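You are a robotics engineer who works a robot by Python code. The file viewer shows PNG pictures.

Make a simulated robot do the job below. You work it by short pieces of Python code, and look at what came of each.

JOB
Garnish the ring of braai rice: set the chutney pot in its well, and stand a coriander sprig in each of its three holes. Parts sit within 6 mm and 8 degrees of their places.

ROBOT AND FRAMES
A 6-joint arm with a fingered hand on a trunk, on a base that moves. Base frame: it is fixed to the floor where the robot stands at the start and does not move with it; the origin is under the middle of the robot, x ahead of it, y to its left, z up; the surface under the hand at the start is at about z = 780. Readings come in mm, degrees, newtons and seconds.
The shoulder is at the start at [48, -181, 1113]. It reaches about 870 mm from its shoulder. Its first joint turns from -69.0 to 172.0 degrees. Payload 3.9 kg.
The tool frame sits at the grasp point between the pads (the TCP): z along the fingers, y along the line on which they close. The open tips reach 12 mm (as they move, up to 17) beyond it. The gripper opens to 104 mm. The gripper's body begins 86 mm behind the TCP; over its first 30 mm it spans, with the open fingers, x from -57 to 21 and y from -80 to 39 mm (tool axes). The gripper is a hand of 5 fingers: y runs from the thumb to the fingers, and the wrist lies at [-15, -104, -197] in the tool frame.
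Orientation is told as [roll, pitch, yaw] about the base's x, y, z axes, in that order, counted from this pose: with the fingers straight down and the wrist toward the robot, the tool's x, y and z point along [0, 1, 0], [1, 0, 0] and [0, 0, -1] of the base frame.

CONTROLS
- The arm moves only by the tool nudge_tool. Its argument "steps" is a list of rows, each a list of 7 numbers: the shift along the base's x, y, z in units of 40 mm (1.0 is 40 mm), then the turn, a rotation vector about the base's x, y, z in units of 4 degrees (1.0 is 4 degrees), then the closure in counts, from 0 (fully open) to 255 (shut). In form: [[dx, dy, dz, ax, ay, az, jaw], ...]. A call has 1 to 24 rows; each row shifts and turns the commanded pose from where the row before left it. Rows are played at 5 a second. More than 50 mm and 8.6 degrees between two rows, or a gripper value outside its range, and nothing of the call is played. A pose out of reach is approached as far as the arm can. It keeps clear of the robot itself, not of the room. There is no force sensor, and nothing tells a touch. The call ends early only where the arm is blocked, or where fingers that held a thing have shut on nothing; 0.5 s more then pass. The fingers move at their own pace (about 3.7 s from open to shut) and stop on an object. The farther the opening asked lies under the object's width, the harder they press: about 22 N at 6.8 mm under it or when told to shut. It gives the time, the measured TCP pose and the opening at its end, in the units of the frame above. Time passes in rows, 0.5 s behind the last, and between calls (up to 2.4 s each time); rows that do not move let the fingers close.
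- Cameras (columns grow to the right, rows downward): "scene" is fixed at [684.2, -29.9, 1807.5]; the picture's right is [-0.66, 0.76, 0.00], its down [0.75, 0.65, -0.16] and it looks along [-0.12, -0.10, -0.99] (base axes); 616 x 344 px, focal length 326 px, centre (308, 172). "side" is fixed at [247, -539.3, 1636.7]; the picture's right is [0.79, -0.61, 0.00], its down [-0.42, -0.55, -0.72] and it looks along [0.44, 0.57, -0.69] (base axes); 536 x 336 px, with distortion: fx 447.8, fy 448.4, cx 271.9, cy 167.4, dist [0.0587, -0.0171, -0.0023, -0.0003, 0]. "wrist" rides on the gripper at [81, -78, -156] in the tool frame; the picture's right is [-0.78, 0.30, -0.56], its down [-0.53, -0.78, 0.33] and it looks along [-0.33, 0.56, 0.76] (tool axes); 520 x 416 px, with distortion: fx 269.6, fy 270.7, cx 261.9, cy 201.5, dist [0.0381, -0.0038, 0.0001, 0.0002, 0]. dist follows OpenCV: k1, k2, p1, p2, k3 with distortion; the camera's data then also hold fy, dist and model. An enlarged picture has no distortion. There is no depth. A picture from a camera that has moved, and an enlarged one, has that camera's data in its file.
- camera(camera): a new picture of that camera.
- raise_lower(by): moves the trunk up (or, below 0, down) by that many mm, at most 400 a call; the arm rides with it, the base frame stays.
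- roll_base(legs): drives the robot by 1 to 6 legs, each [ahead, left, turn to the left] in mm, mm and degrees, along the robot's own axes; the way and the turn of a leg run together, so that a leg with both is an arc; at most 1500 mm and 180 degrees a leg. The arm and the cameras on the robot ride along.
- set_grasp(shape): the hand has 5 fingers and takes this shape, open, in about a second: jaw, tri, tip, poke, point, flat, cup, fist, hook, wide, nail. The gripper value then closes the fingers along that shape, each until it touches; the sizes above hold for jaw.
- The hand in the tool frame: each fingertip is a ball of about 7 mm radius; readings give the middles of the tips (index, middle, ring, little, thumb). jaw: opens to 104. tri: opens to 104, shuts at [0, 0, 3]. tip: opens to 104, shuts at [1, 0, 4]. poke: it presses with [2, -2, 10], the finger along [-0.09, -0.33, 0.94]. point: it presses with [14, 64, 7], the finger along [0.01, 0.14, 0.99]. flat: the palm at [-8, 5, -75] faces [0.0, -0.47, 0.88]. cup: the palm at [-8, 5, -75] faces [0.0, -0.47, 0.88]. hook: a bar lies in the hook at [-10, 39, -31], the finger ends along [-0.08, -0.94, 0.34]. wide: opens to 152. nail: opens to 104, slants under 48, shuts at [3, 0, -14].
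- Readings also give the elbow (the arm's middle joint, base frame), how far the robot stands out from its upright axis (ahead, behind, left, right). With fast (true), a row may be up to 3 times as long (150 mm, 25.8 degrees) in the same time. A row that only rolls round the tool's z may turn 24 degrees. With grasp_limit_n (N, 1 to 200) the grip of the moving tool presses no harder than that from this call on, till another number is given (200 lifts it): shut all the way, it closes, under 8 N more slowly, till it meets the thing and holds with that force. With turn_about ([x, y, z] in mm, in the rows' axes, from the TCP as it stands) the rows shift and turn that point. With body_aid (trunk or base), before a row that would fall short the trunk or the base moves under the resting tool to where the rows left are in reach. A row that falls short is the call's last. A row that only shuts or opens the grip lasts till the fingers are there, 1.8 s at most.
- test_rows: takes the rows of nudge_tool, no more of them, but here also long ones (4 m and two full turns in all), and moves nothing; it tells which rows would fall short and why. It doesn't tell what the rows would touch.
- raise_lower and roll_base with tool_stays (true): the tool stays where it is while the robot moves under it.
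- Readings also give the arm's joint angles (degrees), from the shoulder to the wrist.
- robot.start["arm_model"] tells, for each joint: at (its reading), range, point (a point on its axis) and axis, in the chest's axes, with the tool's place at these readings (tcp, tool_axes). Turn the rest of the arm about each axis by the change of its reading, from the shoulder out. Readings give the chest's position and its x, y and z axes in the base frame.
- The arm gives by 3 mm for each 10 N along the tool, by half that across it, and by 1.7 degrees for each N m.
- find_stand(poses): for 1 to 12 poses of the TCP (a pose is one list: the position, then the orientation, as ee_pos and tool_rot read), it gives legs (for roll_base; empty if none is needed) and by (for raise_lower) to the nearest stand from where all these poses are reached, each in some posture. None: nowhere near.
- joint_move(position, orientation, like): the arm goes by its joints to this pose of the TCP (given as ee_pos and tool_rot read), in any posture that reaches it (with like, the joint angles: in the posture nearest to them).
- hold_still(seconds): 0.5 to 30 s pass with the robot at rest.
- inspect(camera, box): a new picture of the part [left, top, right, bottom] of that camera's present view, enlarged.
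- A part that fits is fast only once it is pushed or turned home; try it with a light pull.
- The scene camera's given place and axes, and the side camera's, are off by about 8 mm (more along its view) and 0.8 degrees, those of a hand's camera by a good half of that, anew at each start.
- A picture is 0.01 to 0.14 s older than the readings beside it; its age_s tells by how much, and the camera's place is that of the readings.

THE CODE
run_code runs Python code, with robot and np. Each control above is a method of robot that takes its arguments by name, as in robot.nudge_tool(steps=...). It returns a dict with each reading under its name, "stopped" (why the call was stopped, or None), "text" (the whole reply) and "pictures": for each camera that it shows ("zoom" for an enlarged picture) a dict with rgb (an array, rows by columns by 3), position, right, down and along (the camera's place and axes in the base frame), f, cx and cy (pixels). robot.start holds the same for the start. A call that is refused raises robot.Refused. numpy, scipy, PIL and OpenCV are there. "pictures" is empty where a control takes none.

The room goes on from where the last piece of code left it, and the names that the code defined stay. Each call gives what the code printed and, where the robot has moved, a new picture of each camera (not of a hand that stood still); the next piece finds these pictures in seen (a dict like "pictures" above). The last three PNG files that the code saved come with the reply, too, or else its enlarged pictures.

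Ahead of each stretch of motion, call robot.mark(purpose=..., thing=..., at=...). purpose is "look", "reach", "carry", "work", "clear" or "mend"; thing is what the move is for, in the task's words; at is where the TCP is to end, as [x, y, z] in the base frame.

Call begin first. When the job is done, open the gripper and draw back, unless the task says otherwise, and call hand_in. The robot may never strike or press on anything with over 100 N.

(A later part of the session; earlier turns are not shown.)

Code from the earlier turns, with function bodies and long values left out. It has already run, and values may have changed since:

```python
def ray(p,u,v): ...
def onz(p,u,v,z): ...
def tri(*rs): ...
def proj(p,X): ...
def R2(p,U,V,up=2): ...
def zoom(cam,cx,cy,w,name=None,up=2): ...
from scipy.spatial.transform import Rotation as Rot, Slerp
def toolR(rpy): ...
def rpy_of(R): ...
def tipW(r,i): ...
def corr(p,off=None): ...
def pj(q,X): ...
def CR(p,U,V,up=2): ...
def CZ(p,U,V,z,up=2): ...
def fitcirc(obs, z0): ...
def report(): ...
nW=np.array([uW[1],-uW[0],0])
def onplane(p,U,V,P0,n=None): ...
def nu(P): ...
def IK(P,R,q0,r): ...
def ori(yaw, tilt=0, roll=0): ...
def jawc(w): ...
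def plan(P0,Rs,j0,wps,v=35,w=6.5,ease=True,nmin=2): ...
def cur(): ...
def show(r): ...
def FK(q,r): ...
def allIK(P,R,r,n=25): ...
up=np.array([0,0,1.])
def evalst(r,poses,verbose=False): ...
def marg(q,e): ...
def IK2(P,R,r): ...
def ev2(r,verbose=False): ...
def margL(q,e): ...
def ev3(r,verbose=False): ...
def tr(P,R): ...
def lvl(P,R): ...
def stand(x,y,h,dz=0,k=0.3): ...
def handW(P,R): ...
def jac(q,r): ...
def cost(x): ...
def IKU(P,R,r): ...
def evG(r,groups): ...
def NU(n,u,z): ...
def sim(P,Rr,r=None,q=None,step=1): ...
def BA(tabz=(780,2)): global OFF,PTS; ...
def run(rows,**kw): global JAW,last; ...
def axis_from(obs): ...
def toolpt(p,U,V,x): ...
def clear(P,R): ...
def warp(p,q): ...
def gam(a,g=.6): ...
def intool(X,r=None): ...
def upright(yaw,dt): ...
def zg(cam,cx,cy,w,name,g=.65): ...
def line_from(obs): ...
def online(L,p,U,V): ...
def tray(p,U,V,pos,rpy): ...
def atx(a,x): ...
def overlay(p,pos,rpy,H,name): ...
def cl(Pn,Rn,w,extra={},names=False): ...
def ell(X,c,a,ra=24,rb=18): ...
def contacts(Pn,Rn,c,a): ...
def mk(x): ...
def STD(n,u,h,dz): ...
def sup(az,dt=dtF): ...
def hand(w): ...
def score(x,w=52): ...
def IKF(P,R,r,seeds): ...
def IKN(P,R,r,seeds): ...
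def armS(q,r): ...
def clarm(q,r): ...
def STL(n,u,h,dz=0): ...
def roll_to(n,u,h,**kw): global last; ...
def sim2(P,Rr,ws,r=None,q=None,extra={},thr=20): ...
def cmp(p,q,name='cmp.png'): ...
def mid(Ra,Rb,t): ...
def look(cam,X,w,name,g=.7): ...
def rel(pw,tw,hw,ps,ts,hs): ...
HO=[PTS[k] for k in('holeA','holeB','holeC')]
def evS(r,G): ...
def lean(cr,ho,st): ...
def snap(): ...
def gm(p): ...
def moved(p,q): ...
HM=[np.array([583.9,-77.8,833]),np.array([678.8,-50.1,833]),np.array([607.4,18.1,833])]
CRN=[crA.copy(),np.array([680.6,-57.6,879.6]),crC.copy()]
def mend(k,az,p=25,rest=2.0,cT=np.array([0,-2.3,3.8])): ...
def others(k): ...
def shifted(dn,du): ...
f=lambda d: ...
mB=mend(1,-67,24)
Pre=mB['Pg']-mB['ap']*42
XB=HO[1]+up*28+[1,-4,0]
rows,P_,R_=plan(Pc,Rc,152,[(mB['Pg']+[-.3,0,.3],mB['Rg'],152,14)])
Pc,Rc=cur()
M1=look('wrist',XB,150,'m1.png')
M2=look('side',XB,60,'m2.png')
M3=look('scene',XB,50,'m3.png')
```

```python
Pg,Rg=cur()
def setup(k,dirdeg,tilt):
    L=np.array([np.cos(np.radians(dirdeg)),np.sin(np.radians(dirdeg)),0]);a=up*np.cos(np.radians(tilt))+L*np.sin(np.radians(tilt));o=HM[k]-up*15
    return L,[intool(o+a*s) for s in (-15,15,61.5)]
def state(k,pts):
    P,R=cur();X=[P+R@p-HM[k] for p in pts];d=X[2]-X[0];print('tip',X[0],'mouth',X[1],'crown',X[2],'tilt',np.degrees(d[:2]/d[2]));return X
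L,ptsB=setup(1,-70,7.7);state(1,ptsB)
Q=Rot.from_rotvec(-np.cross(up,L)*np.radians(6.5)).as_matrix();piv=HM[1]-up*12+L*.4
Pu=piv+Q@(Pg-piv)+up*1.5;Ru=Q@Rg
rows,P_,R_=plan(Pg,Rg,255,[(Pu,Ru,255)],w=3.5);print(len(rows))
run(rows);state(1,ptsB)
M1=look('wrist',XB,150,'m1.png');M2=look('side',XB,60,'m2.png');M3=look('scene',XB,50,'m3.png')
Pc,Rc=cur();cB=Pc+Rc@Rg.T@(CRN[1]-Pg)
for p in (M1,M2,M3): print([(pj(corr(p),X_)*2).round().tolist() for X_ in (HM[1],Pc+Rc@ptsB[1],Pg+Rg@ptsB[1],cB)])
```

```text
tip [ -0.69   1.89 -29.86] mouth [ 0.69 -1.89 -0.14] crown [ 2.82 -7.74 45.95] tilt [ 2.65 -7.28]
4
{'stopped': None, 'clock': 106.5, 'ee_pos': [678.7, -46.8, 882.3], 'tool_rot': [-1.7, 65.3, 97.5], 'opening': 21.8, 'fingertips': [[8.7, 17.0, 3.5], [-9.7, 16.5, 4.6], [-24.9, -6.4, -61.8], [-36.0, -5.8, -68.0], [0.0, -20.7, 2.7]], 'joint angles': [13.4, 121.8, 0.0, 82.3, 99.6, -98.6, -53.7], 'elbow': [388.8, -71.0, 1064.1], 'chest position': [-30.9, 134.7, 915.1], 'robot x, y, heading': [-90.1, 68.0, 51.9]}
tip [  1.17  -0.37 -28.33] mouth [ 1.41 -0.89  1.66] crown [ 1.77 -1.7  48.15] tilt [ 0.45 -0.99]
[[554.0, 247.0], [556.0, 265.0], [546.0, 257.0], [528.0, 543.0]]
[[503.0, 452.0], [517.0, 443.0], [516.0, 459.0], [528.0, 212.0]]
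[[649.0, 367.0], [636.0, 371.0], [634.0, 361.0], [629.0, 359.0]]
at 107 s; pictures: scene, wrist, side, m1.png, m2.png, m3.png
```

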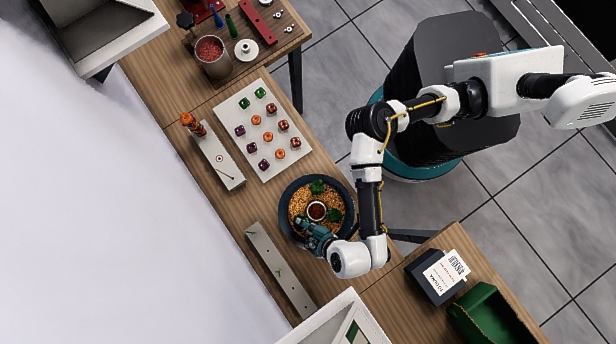

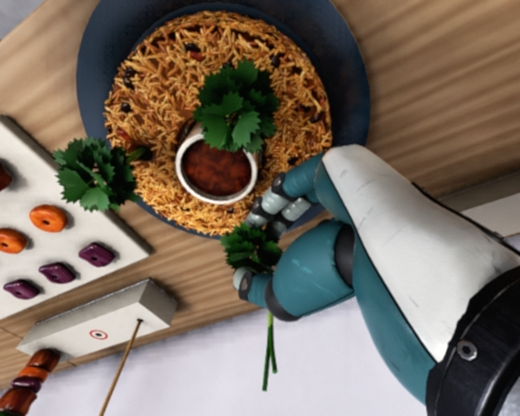

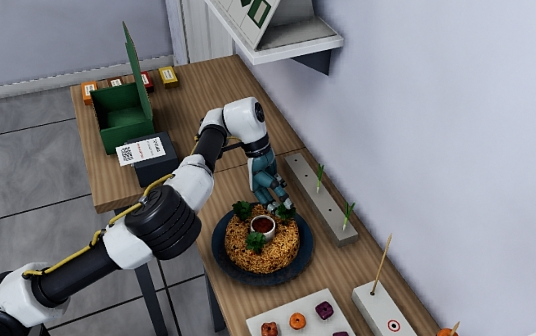

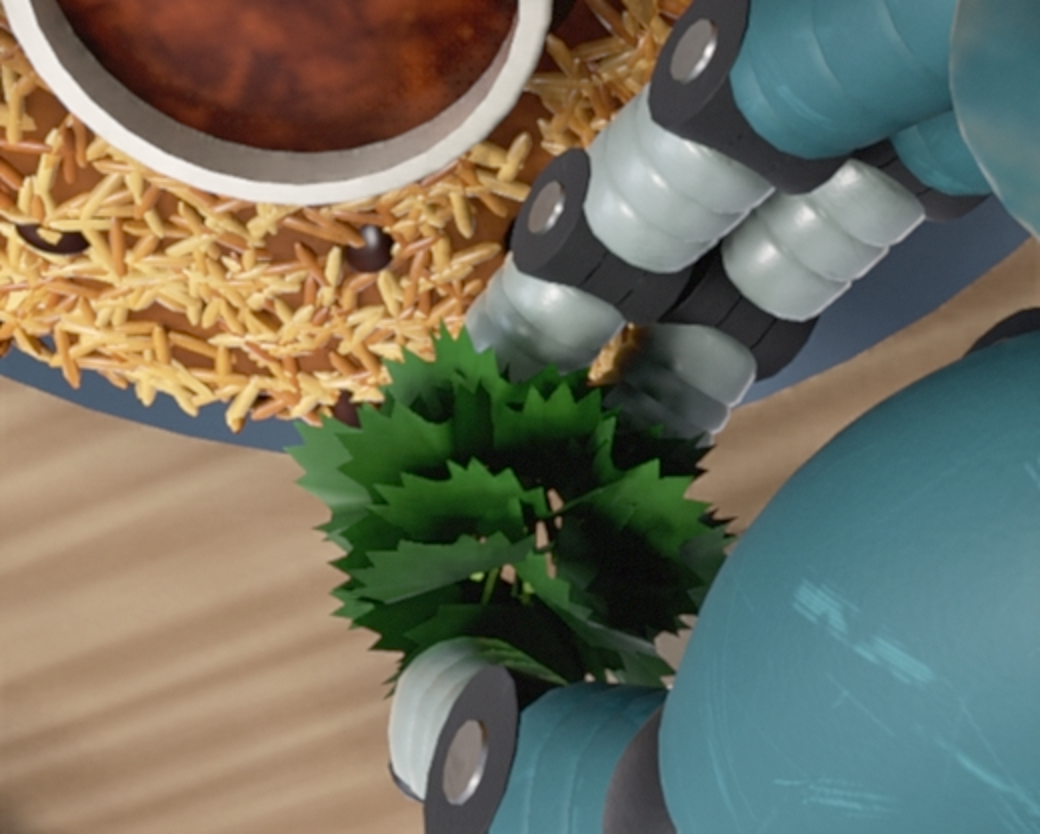

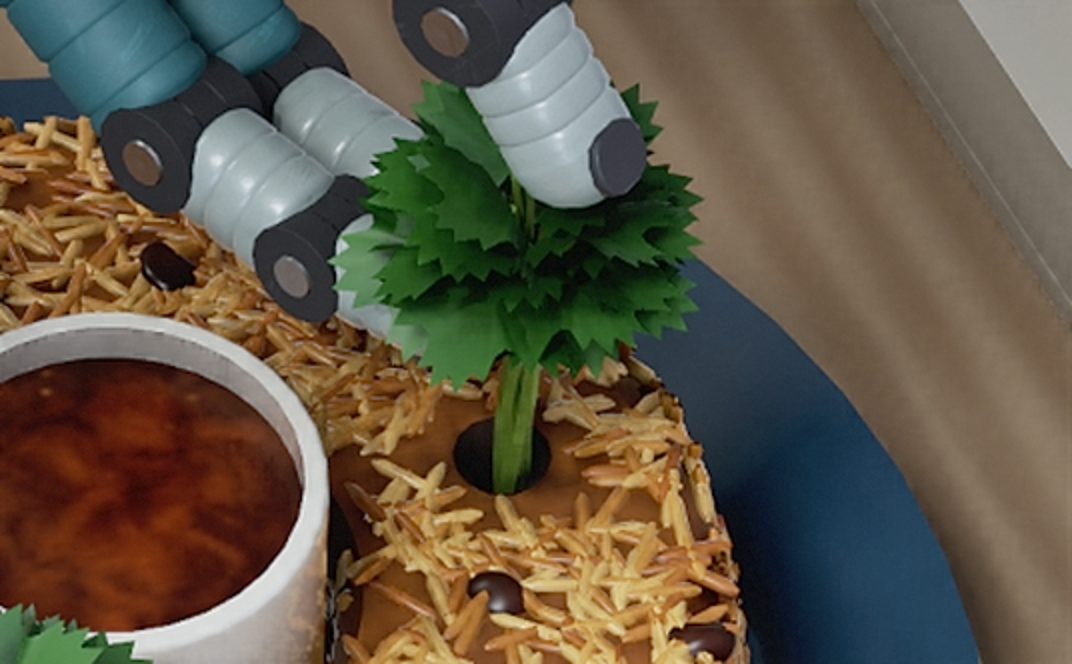

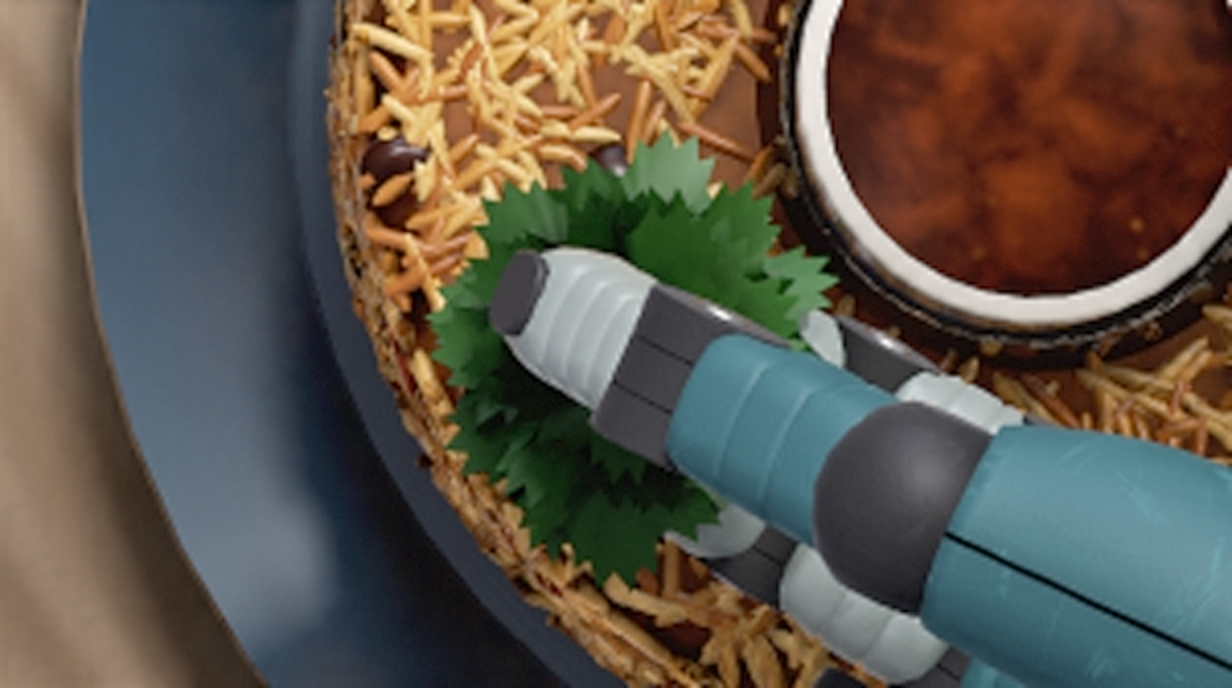

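```python
Bs1=M2
rows=[[-.6/40,0,-1.5/40,0,0,0,255.],[0,0,-2/40,0,0,0,255.],[0,0,-2/40,0,0,0,255.]]
run(rows);state(1,ptsB)
M1=look('wrist',XB,150,'m1.png');M2=look('side',XB,60,'m2.png');M3=look('scene',XB,50,'m3.png')
Pc,Rc=cur();cB=Pc+Rc@Rg.T@(CRN[1]-Pg)
for p in (M1,M2,M3): print([(pj(corr(p),X_)*2).round().tolist() for X_ in (HM[1],Pc+Rc@ptsB[1],cB)])
```

```text
{'stopped': None, 'clock': 107.6, 'ee_pos': [675.6, -47.3, 878.5], 'tool_rot': [-1.8, 65.4, 97.5], 'opening': 23.1, 'fingertips': [[8.1, 16.1, 4.5], [-8.7, 15.0, 3.5], [-24.9, -6.4, -61.8], [-36.0, -5.8, -68.0], [0.1, -23.3, 2.4]], 'joint angles': [13.7, 121.1, 0.0, 82.9, 98.8, -98.7, -53.2], 'elbow': [390.0, -73.2, 1057.8], 'chest position': [-31.3, 134.7, 915.2], 'robot x, y, heading': [-90.1, 68.0, 51.9]}
tip [ -1.85  -1.   -32.13] mouth [-1.64 -1.47 -2.13] crown [-1.32 -2.2  44.36] tilt [ 0.4 -0.9]
[[554.0, 242.0], [537.0, 230.0], [506.0, 507.0]]
[[503.0, 452.0], [500.0, 475.0], [510.0, 245.0]]
[[649.0, 367.0], [650.0, 349.0], [645.0, 336.0]]
at 108 s; pictures: scene, wrist, side, m1.png, m2.png, m3.png
```

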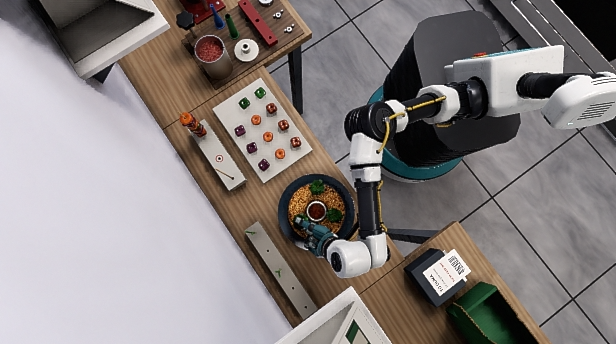

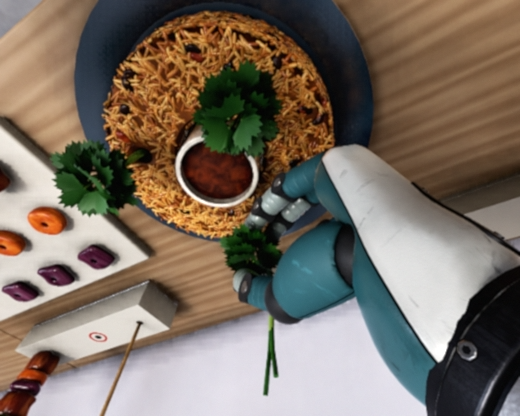

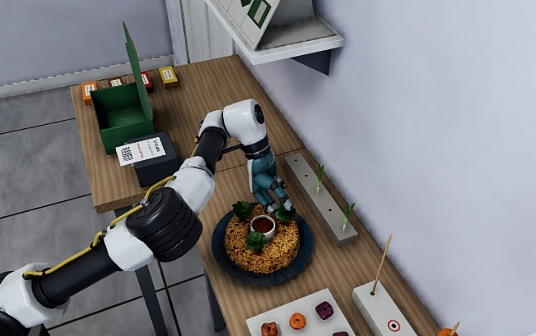

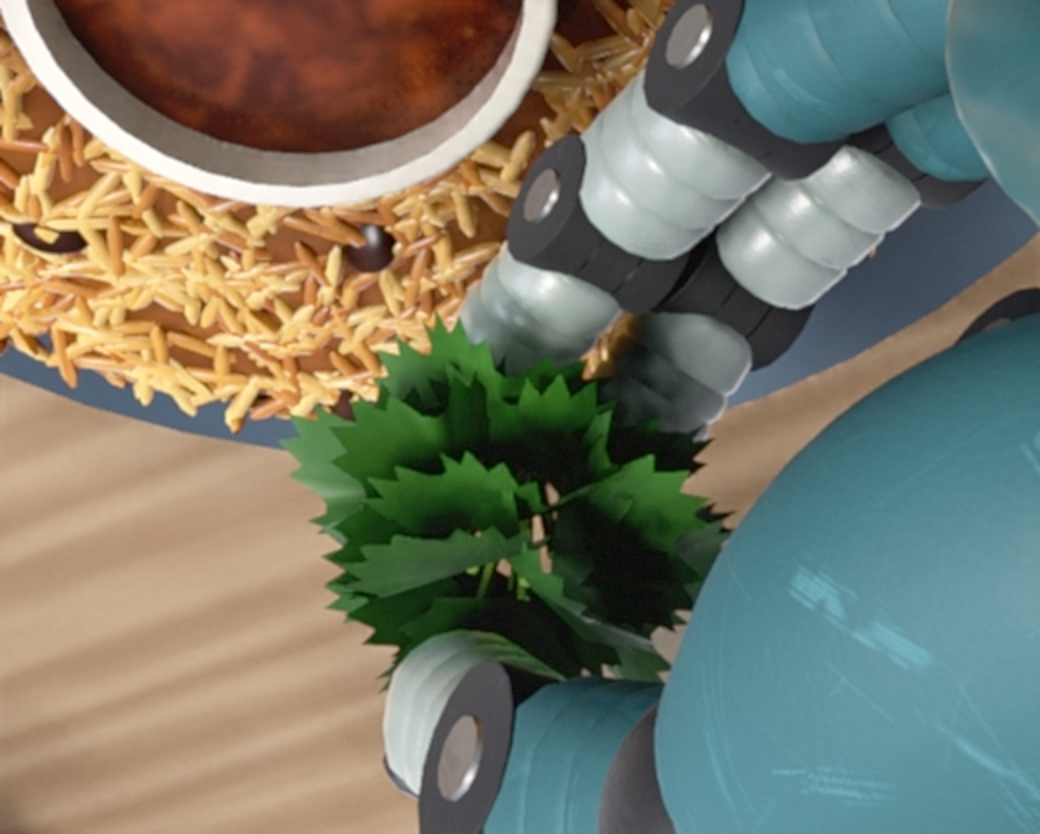

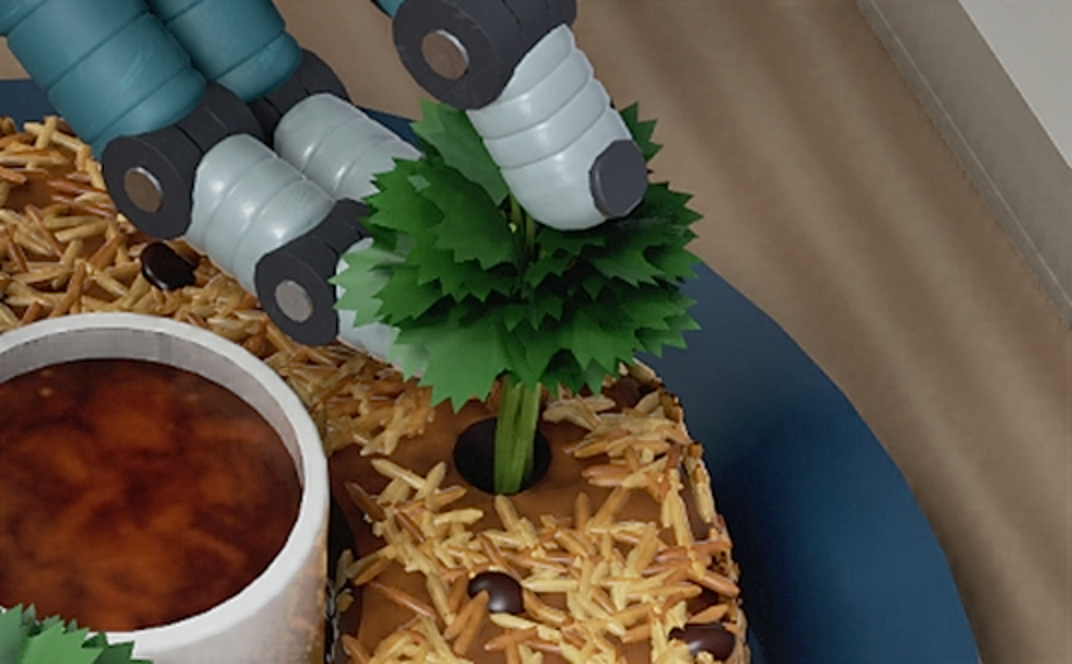

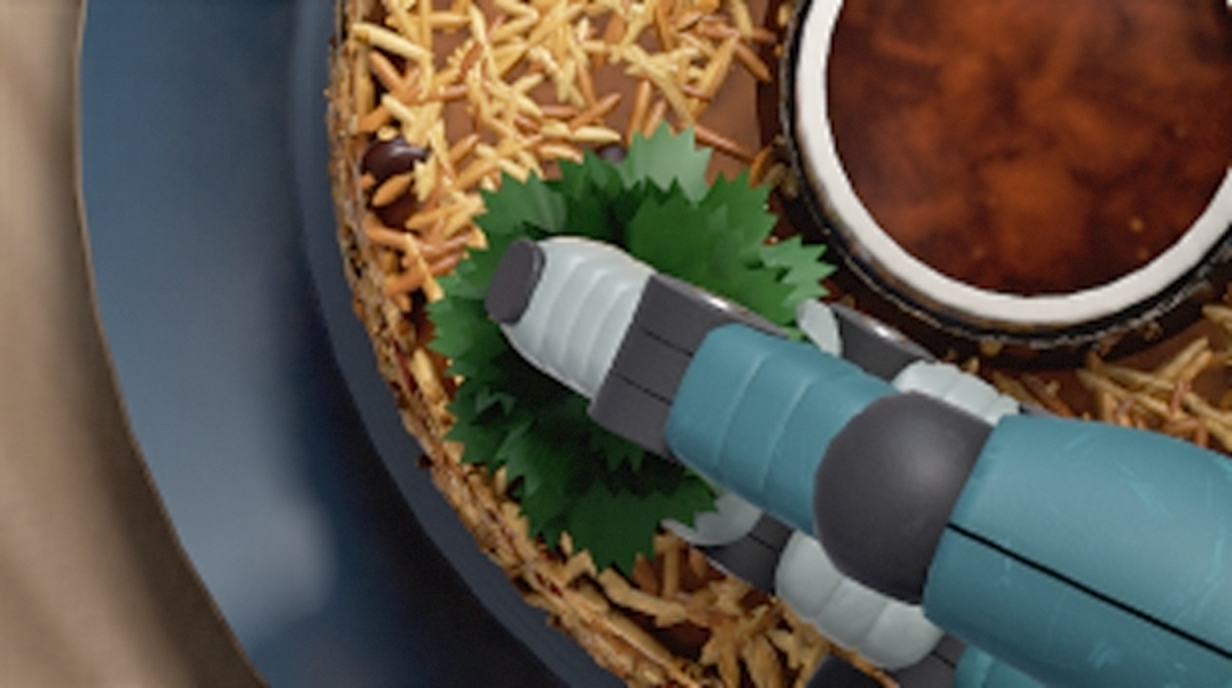

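```python
h=mB['h'];Pw=Pc-h*42+up*9+nW*2
robot.mark(purpose="clear",thing="coriander sprig in the far hole",at=[float(x) for x in Pw])
rows,P_,R_=plan(Pc+up*3.5,Rc,152,[(Pc-h*18+up*5.5,Rc,152,10),(Pw,Rc,152,14)])
sim2(P_-up*1.7+[2,0,0],R_,43,extra=others(1),thr=20)
rows=[[0]*6+[178.],[0,0,1.5/40,0,0,0,152.],[0,0,2/40,0,0,0,152.]]+rows
run(rows)
M1=look('wrist',XB,130,'m1.png');M2=look('side',XB,60,'m2.png');M3=look('scene',XB,50,'m3.png')
for p in (M1,M2,M3): print([(pj(corr(p),X_)*2).round().tolist() for X_ in (HM[1],HM[1]+up*47,CRN[1])])
```

```text
[669. 117. 880.] [ 13 121  82  99 -98 -54] 0.0 0.67 {'ring': (2.8, 'mid1'), 'pot': (9.1, 'idx0h')}
[667. 120. 881.] [ 12 122  82 100 -98 -54] 0.0 0.68 {'ring': (3.2, 'mid1'), 'pot': (8.9, 'idx0h')}
[664. 129. 882.] [ 11 123  82 102 -97 -53] 0.0 0.71 {'ring': (4.2, 'mid1'), 'pot': (9.4, 'idx0')}
[660. 138. 883.] [  9 126  82 104 -96 -53] 0.0 0.74 {'ring': (5.5, 'mid1'), 'pot': (11.6, 'idx0')}
[656. 150. 885.] [  7 128  81 107 -94 -52] 0.0 0.79 {'ring': (7.5, 'mid1'), 'pot': (17.3, 'idx0')}
[655. 156. 886.] [  6 129  81 108 -94 -52] 0.0 0.81 {'ring': (8.3, 'mid1')}
{'stopped': None, 'clock': 110.2, 'ee_pos': [673.1, -4.7, 885.2], 'tool_rot': [-1.7, 65.3, 97.6], 'opening': 42.8, 'fingertips': [[8.5, 27.8, 3.0], [-8.8, 27.7, 3.9], [-25.0, -7.2, -55.7], [-36.3, -7.8, -62.2], [-0.2, -29.4, 3.1]], 'joint angles': [7.2, 129.7, 0.0, 81.7, 108.3, -94.0, -51.6], 'elbow': [387.5, -31.2, 1089.2], 'chest position': [-30.9, 135.1, 915.1], 'robot x, y, heading': [-90.1, 68.0, 51.9]}
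[[575.0, 223.0], [514.0, 541.0], [478.0, 578.0]]
[[503.0, 452.0], [516.0, 216.0], [564.0, 248.0]]
[[649.0, 367.0], [643.0, 362.0], [583.0, 331.0]]
at 110 s; pictures: scene, wrist, side, m1.png, m2.png, m3.png
```

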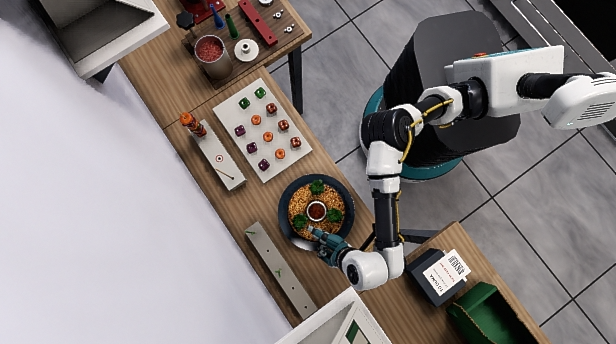

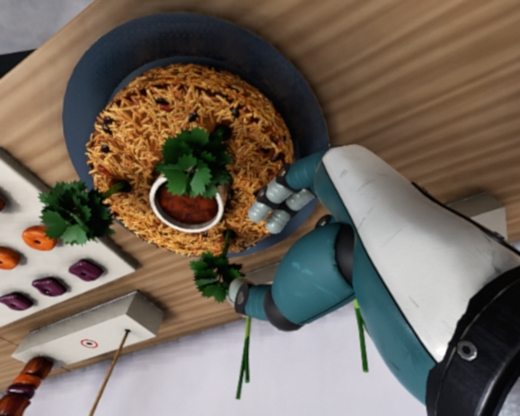

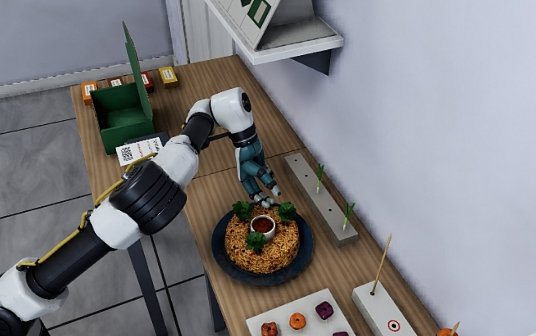

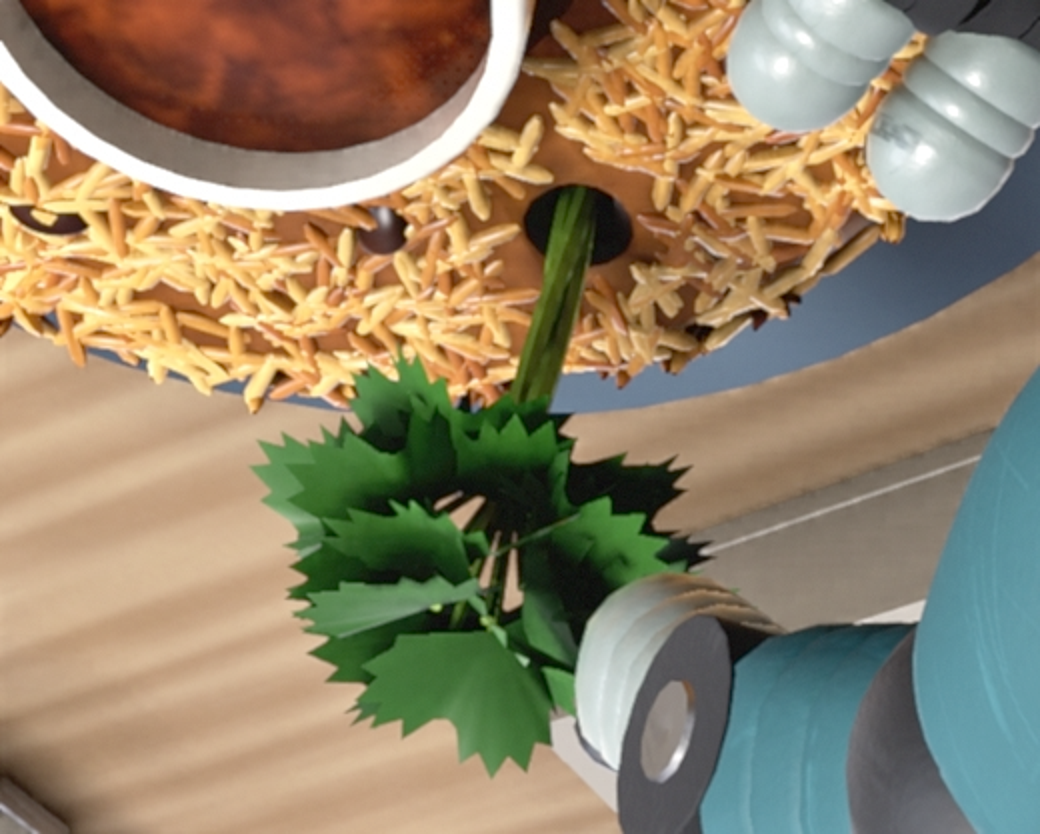

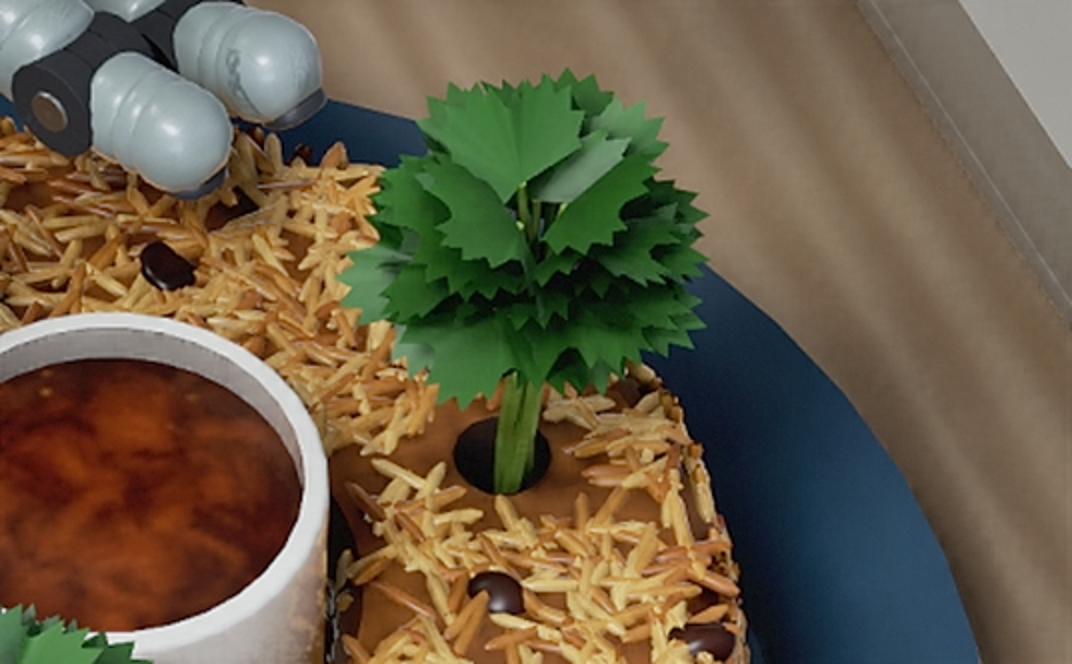

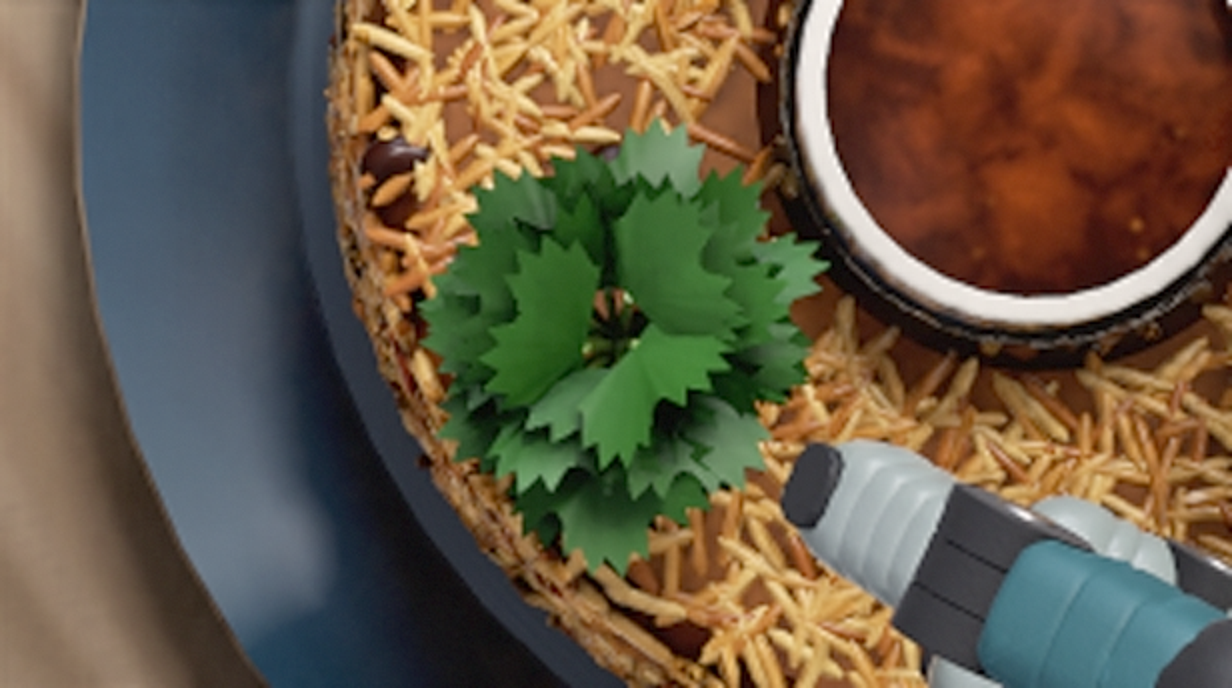

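```python
c=tri(CR(M1,492,555),CR(M2,530,233),CR(M3,618,343));print(c,c[0]-HM[1]);CRN[1]=c[0];SB=(M2,M3)
mC=mend(2,-62,24);Pc,Rc=cur();Pre=mC['Pg']-mC['ap']*44;print(mC['th'],nu(Pre),nu(mC['Pg']),nu(mC['Pu']))
ALL={'ABC'[j]:(nu(CRN[j]),25) for j in range(3)}
rows,P_,R_=plan(Pc,Rc,152,[(NU(618,198,893),mid(Rc,mC['Rg'],.5),152),(Pre,mC['Rg'],152)],v=22)
sim2(P_,R_,43,extra=ALL,thr=30)
tx=robot.test_rows(steps=rows)['text'];print(tx[:30])
```

```text
(array([678.82, -53.47, 879.97]), [0.1, 0.3, 0.3]) [ 0.02 -3.37 46.97]
9.498797494951853 [559.59 196.14 883.65] [580.36 157.71 878.46] [582.6  165.33 878.84]
[655. 157. 885.] [  6 129  81 108 -94 -52] 0.0 0.81 {'ring': (7.8, 'mid1'), 'pot': (21.9, 'idx0'), 'B': (13.2, 'th0'), 'C': (28.9, 'idx1h')}
[649. 168. 888.] [  6 131  81 110 -92 -52] 0.0 0.83 {'ring': (10.7, 'mid1'), 'pot': (29.0, 'idx0'), 'B': (23.5, 'th0'), 'C': (28.4, 'idx0h')}
[637. 185. 891.] [  7 133  84 112 -91 -50] 0.0 0.86 {'ring': (19.3, 'mid1'), 'C': (26.2, 'idx0')}
[623. 196. 893.] [  8 134  87 113 -90 -48] 0.0 0.86 {'ring': (23.7, 'idx0'), 'C': (25.6, 'idx0')}
[608. 200. 893.] [ 12 134  92 113 -89 -45] 0.0 0.82 {'ring': (24.3, 'idx0'), 'C': (23.6, 'idx0')}
[590. 200. 890.] [ 16 132  98 111 -89 -41] 0.0 0.75 {'ring': (24.1, 'idx0'), 'C': (16.2, 'th0')}
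[569. 198. 886.] [ 21 130 105 109 -91 -37] 0.0 0.64 {'ring': (24.6, 'idx0'), 'C': (9.7, 'th0')}
[560. 196. 884.] [ 24 128 108 108 -92 -35] 0.0 0.59 {'ring': (25.4, 'idx0'), 'C': (9.3, 'th0')}
every row is in reach
fingerti
at 110 s; pictures: scene, wrist, side
```

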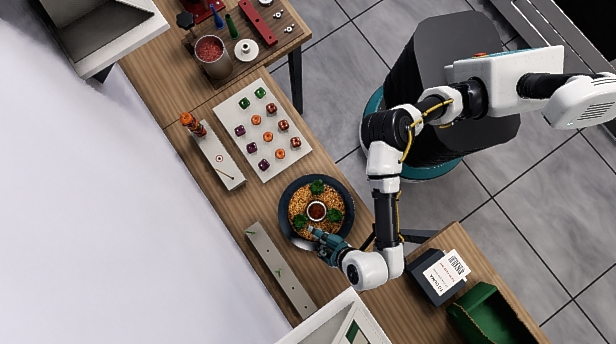

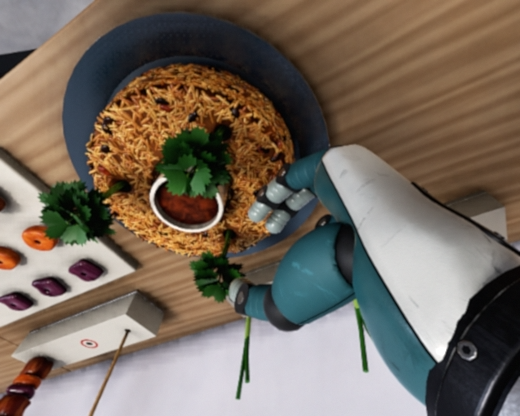

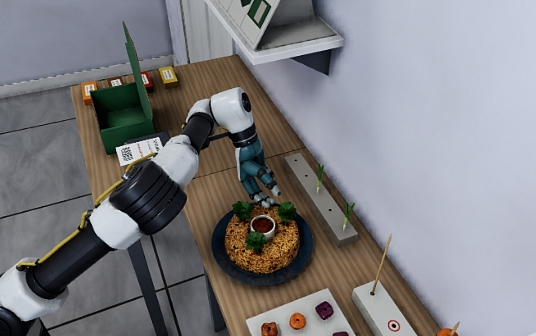

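```python
robot.mark(purpose="mend",thing="leaning coriander sprig in the left hole",at=[float(x) for x in mC['Pu']])
run(rows)
Pc,Rc=cur();print(Pc-Pre,np.degrees(Rot.from_matrix(Rc@mC['Rg'].T).as_rotvec()))
XC=HO[2]+up*28+[-3,-3,0]
print('B moved',moved(SB[0],look('side',XB,60,'m2.png')))
M1=look('wrist',XC,130,'m1.png');M2=look('side',XC,60,'m2.png');M3=look('scene',XC,50,'m3.png')
for p in (M1,M2,M3): print([(pj(corr(p),X_)*2).round().tolist() for X_ in (HM[2],CRN[2])])
```

```text
{'stopped': None, 'clock': 112.2, 'ee_pos': [589.8, 53.9, 882.7], 'tool_rot': [-12.6, 58.6, 93.0], 'opening': 42.8, 'fingertips': [[8.5, 27.8, 3.0], [-8.8, 27.7, 3.9], [-25.0, -7.2, -55.7], [-36.3, -7.8, -62.2], [-0.2, -29.4, 3.1]], 'joint angles': [24.0, 128.9, 0.0, 108.0, 108.9, -91.8, -34.4], 'elbow': [352.0, -79.5, 1106.4], 'chest position': [-31.2, 134.9, 915.1], 'robot x, y, heading': [-90.1, 68.0, 51.9]}
[-0.52 -2.07 -0.95] [-0.06  0.08  0.09]
B moved ([0.0, 0.02], -0.0, 0.995)
[[557.0, 240.0], [467.0, 573.0]]
[[550.0, 443.0], [545.0, 274.0]]
[[598.0, 390.0], [603.0, 297.0]]
at 112 s; pictures: scene, wrist, side, m1.png, m2.png, m3.png
```

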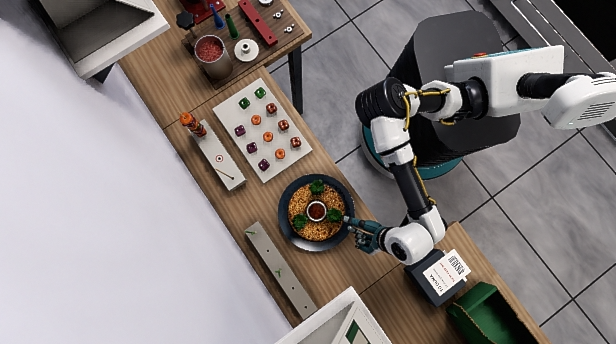

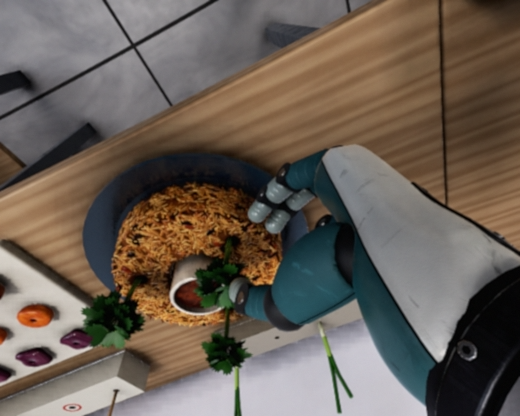

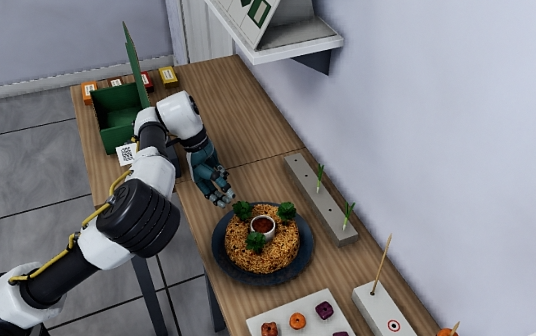

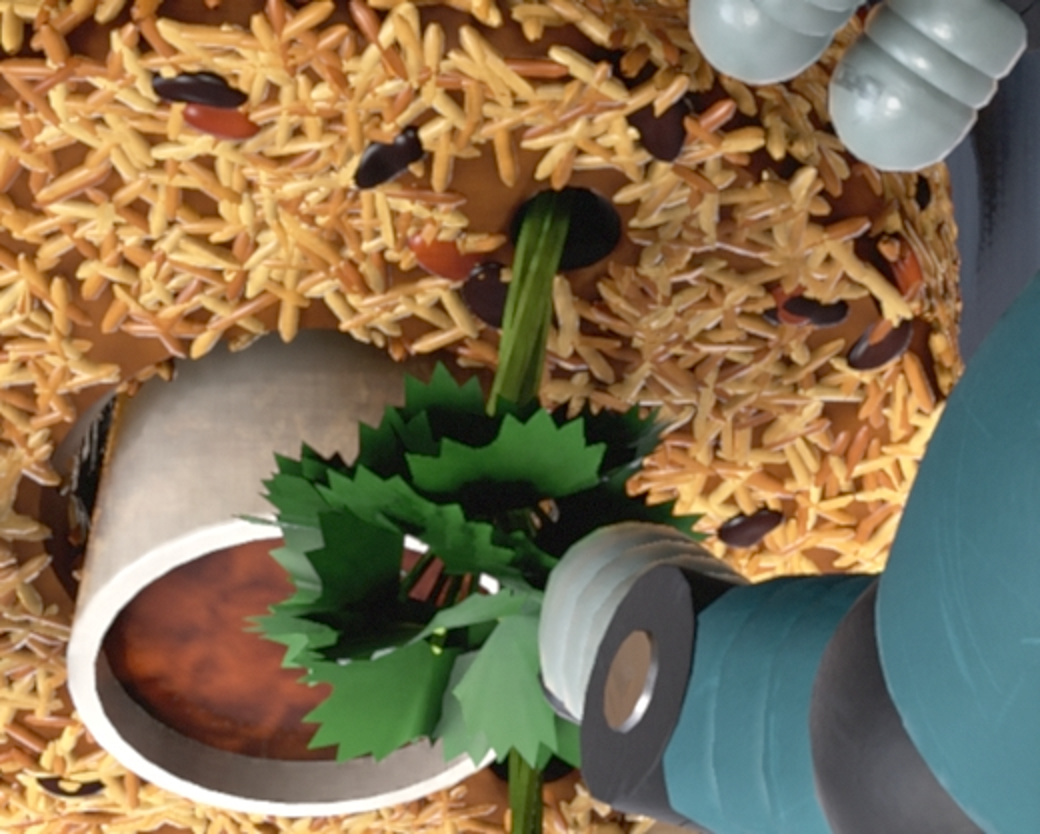

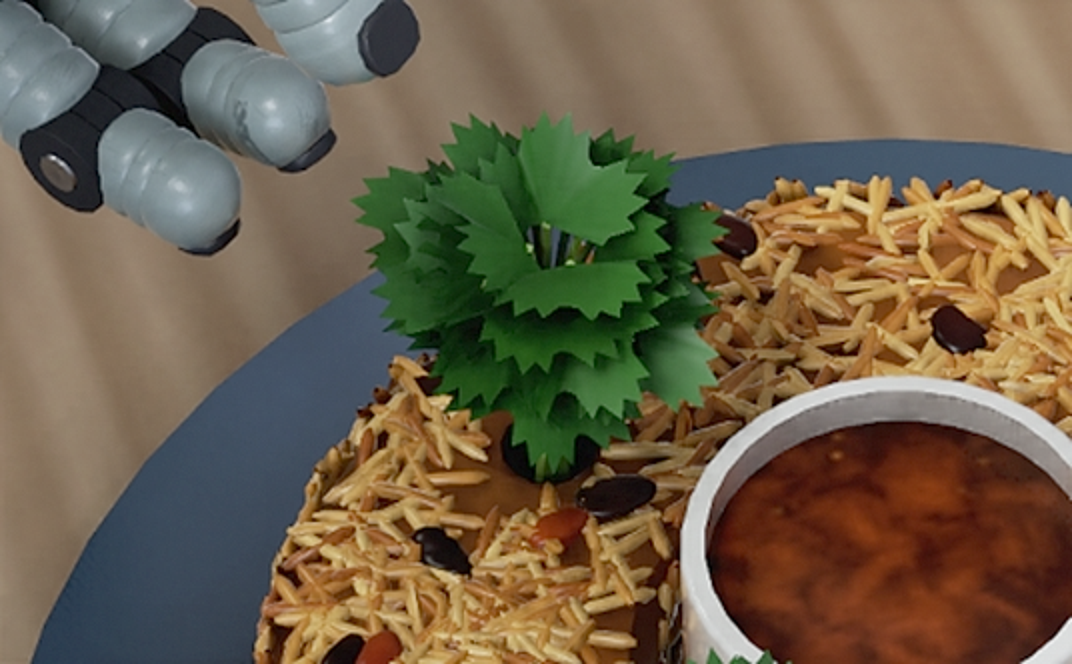

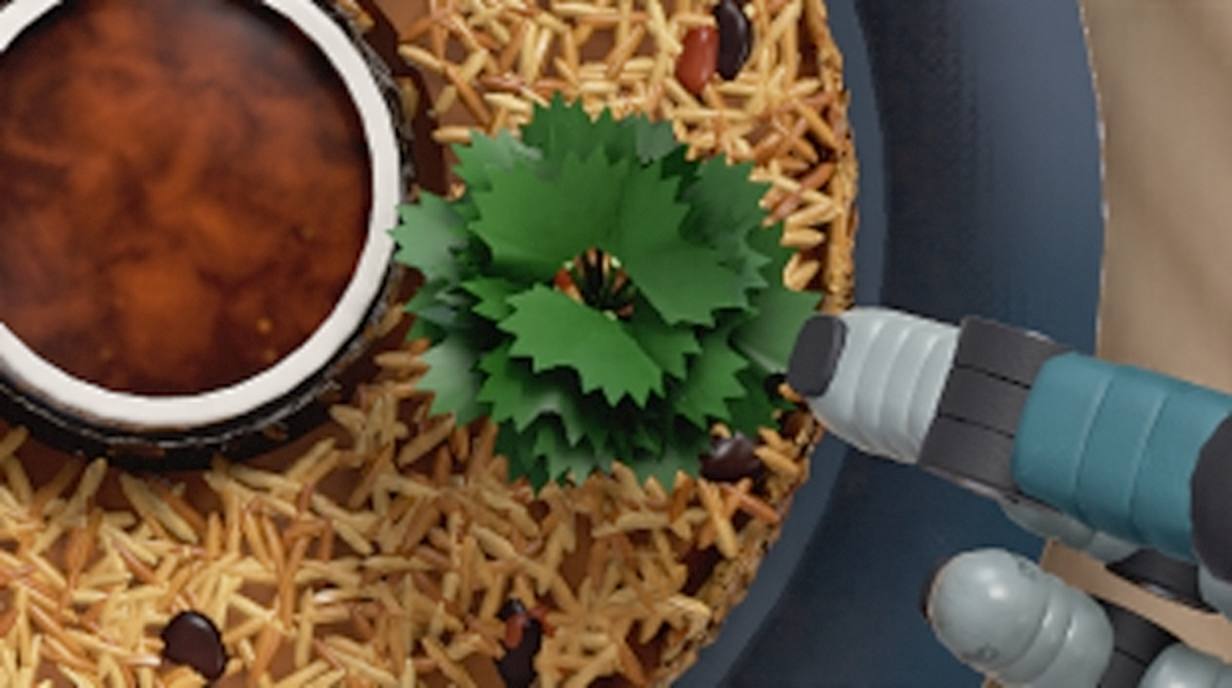

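```python
o,d=CR(M1,566,229);e=(HM[2]-o)-d*((HM[2]-o)@d);print('pose correction seen by wrist',e)
Pest=Pc*.4+Pre*.6
rows,P_,R_=plan(Pest,Rc,152,[(mC['Pg']+up*.3,mC['Rg'],152,14)])
assert robot.test_rows(steps=rows)['text'].startswith('every')
run(rows)
Pc,Rc=cur();print(Pc-mC['Pg'],intool(CRN[2]))
M1=look('wrist',XC,150,'m1.png');M2=look('side',XC,60,'m2.png');M3=look('scene',XC,50,'m3.png')
for p in (M1,M2,M3): print([(pj(corr(p),X_)*2).round().tolist() for X_ in (HM[2],CRN[2])])
```

```text
pose correction seen by wrist [ 0.04 -1.39  0.82]
{'stopped': None, 'clock': 113.5, 'ee_pos': [601.3, 13.6, 879.1], 'tool_rot': [-12.4, 58.3, 92.8], 'opening': 42.8, 'fingertips': [[8.5, 27.8, 3.0], [-8.8, 27.7, 3.9], [-25.0, -7.2, -55.7], [-36.3, -7.8, -62.2], [-0.2, -29.4, 3.1]], 'joint angles': [33.5, 114.5, 0.0, 108.3, 97.4, -104.7, -36.2], 'elbow': [373.5, -125.9, 1039.0], 'chest position': [-31.0, 134.4, 915.1], 'robot x, y, heading': [-90.1, 68.0, 51.9]}
[ 0.04 -0.07  0.64] [ 0.08 -1.73  4.05]
[[533.0, 272.0], [486.0, 551.0]]
[[550.0, 443.0], [545.0, 274.0]]
[[598.0, 390.0], [603.0, 297.0]]
at 114 s; pictures: scene, wrist, side, m1.png, m2.png, m3.png
```

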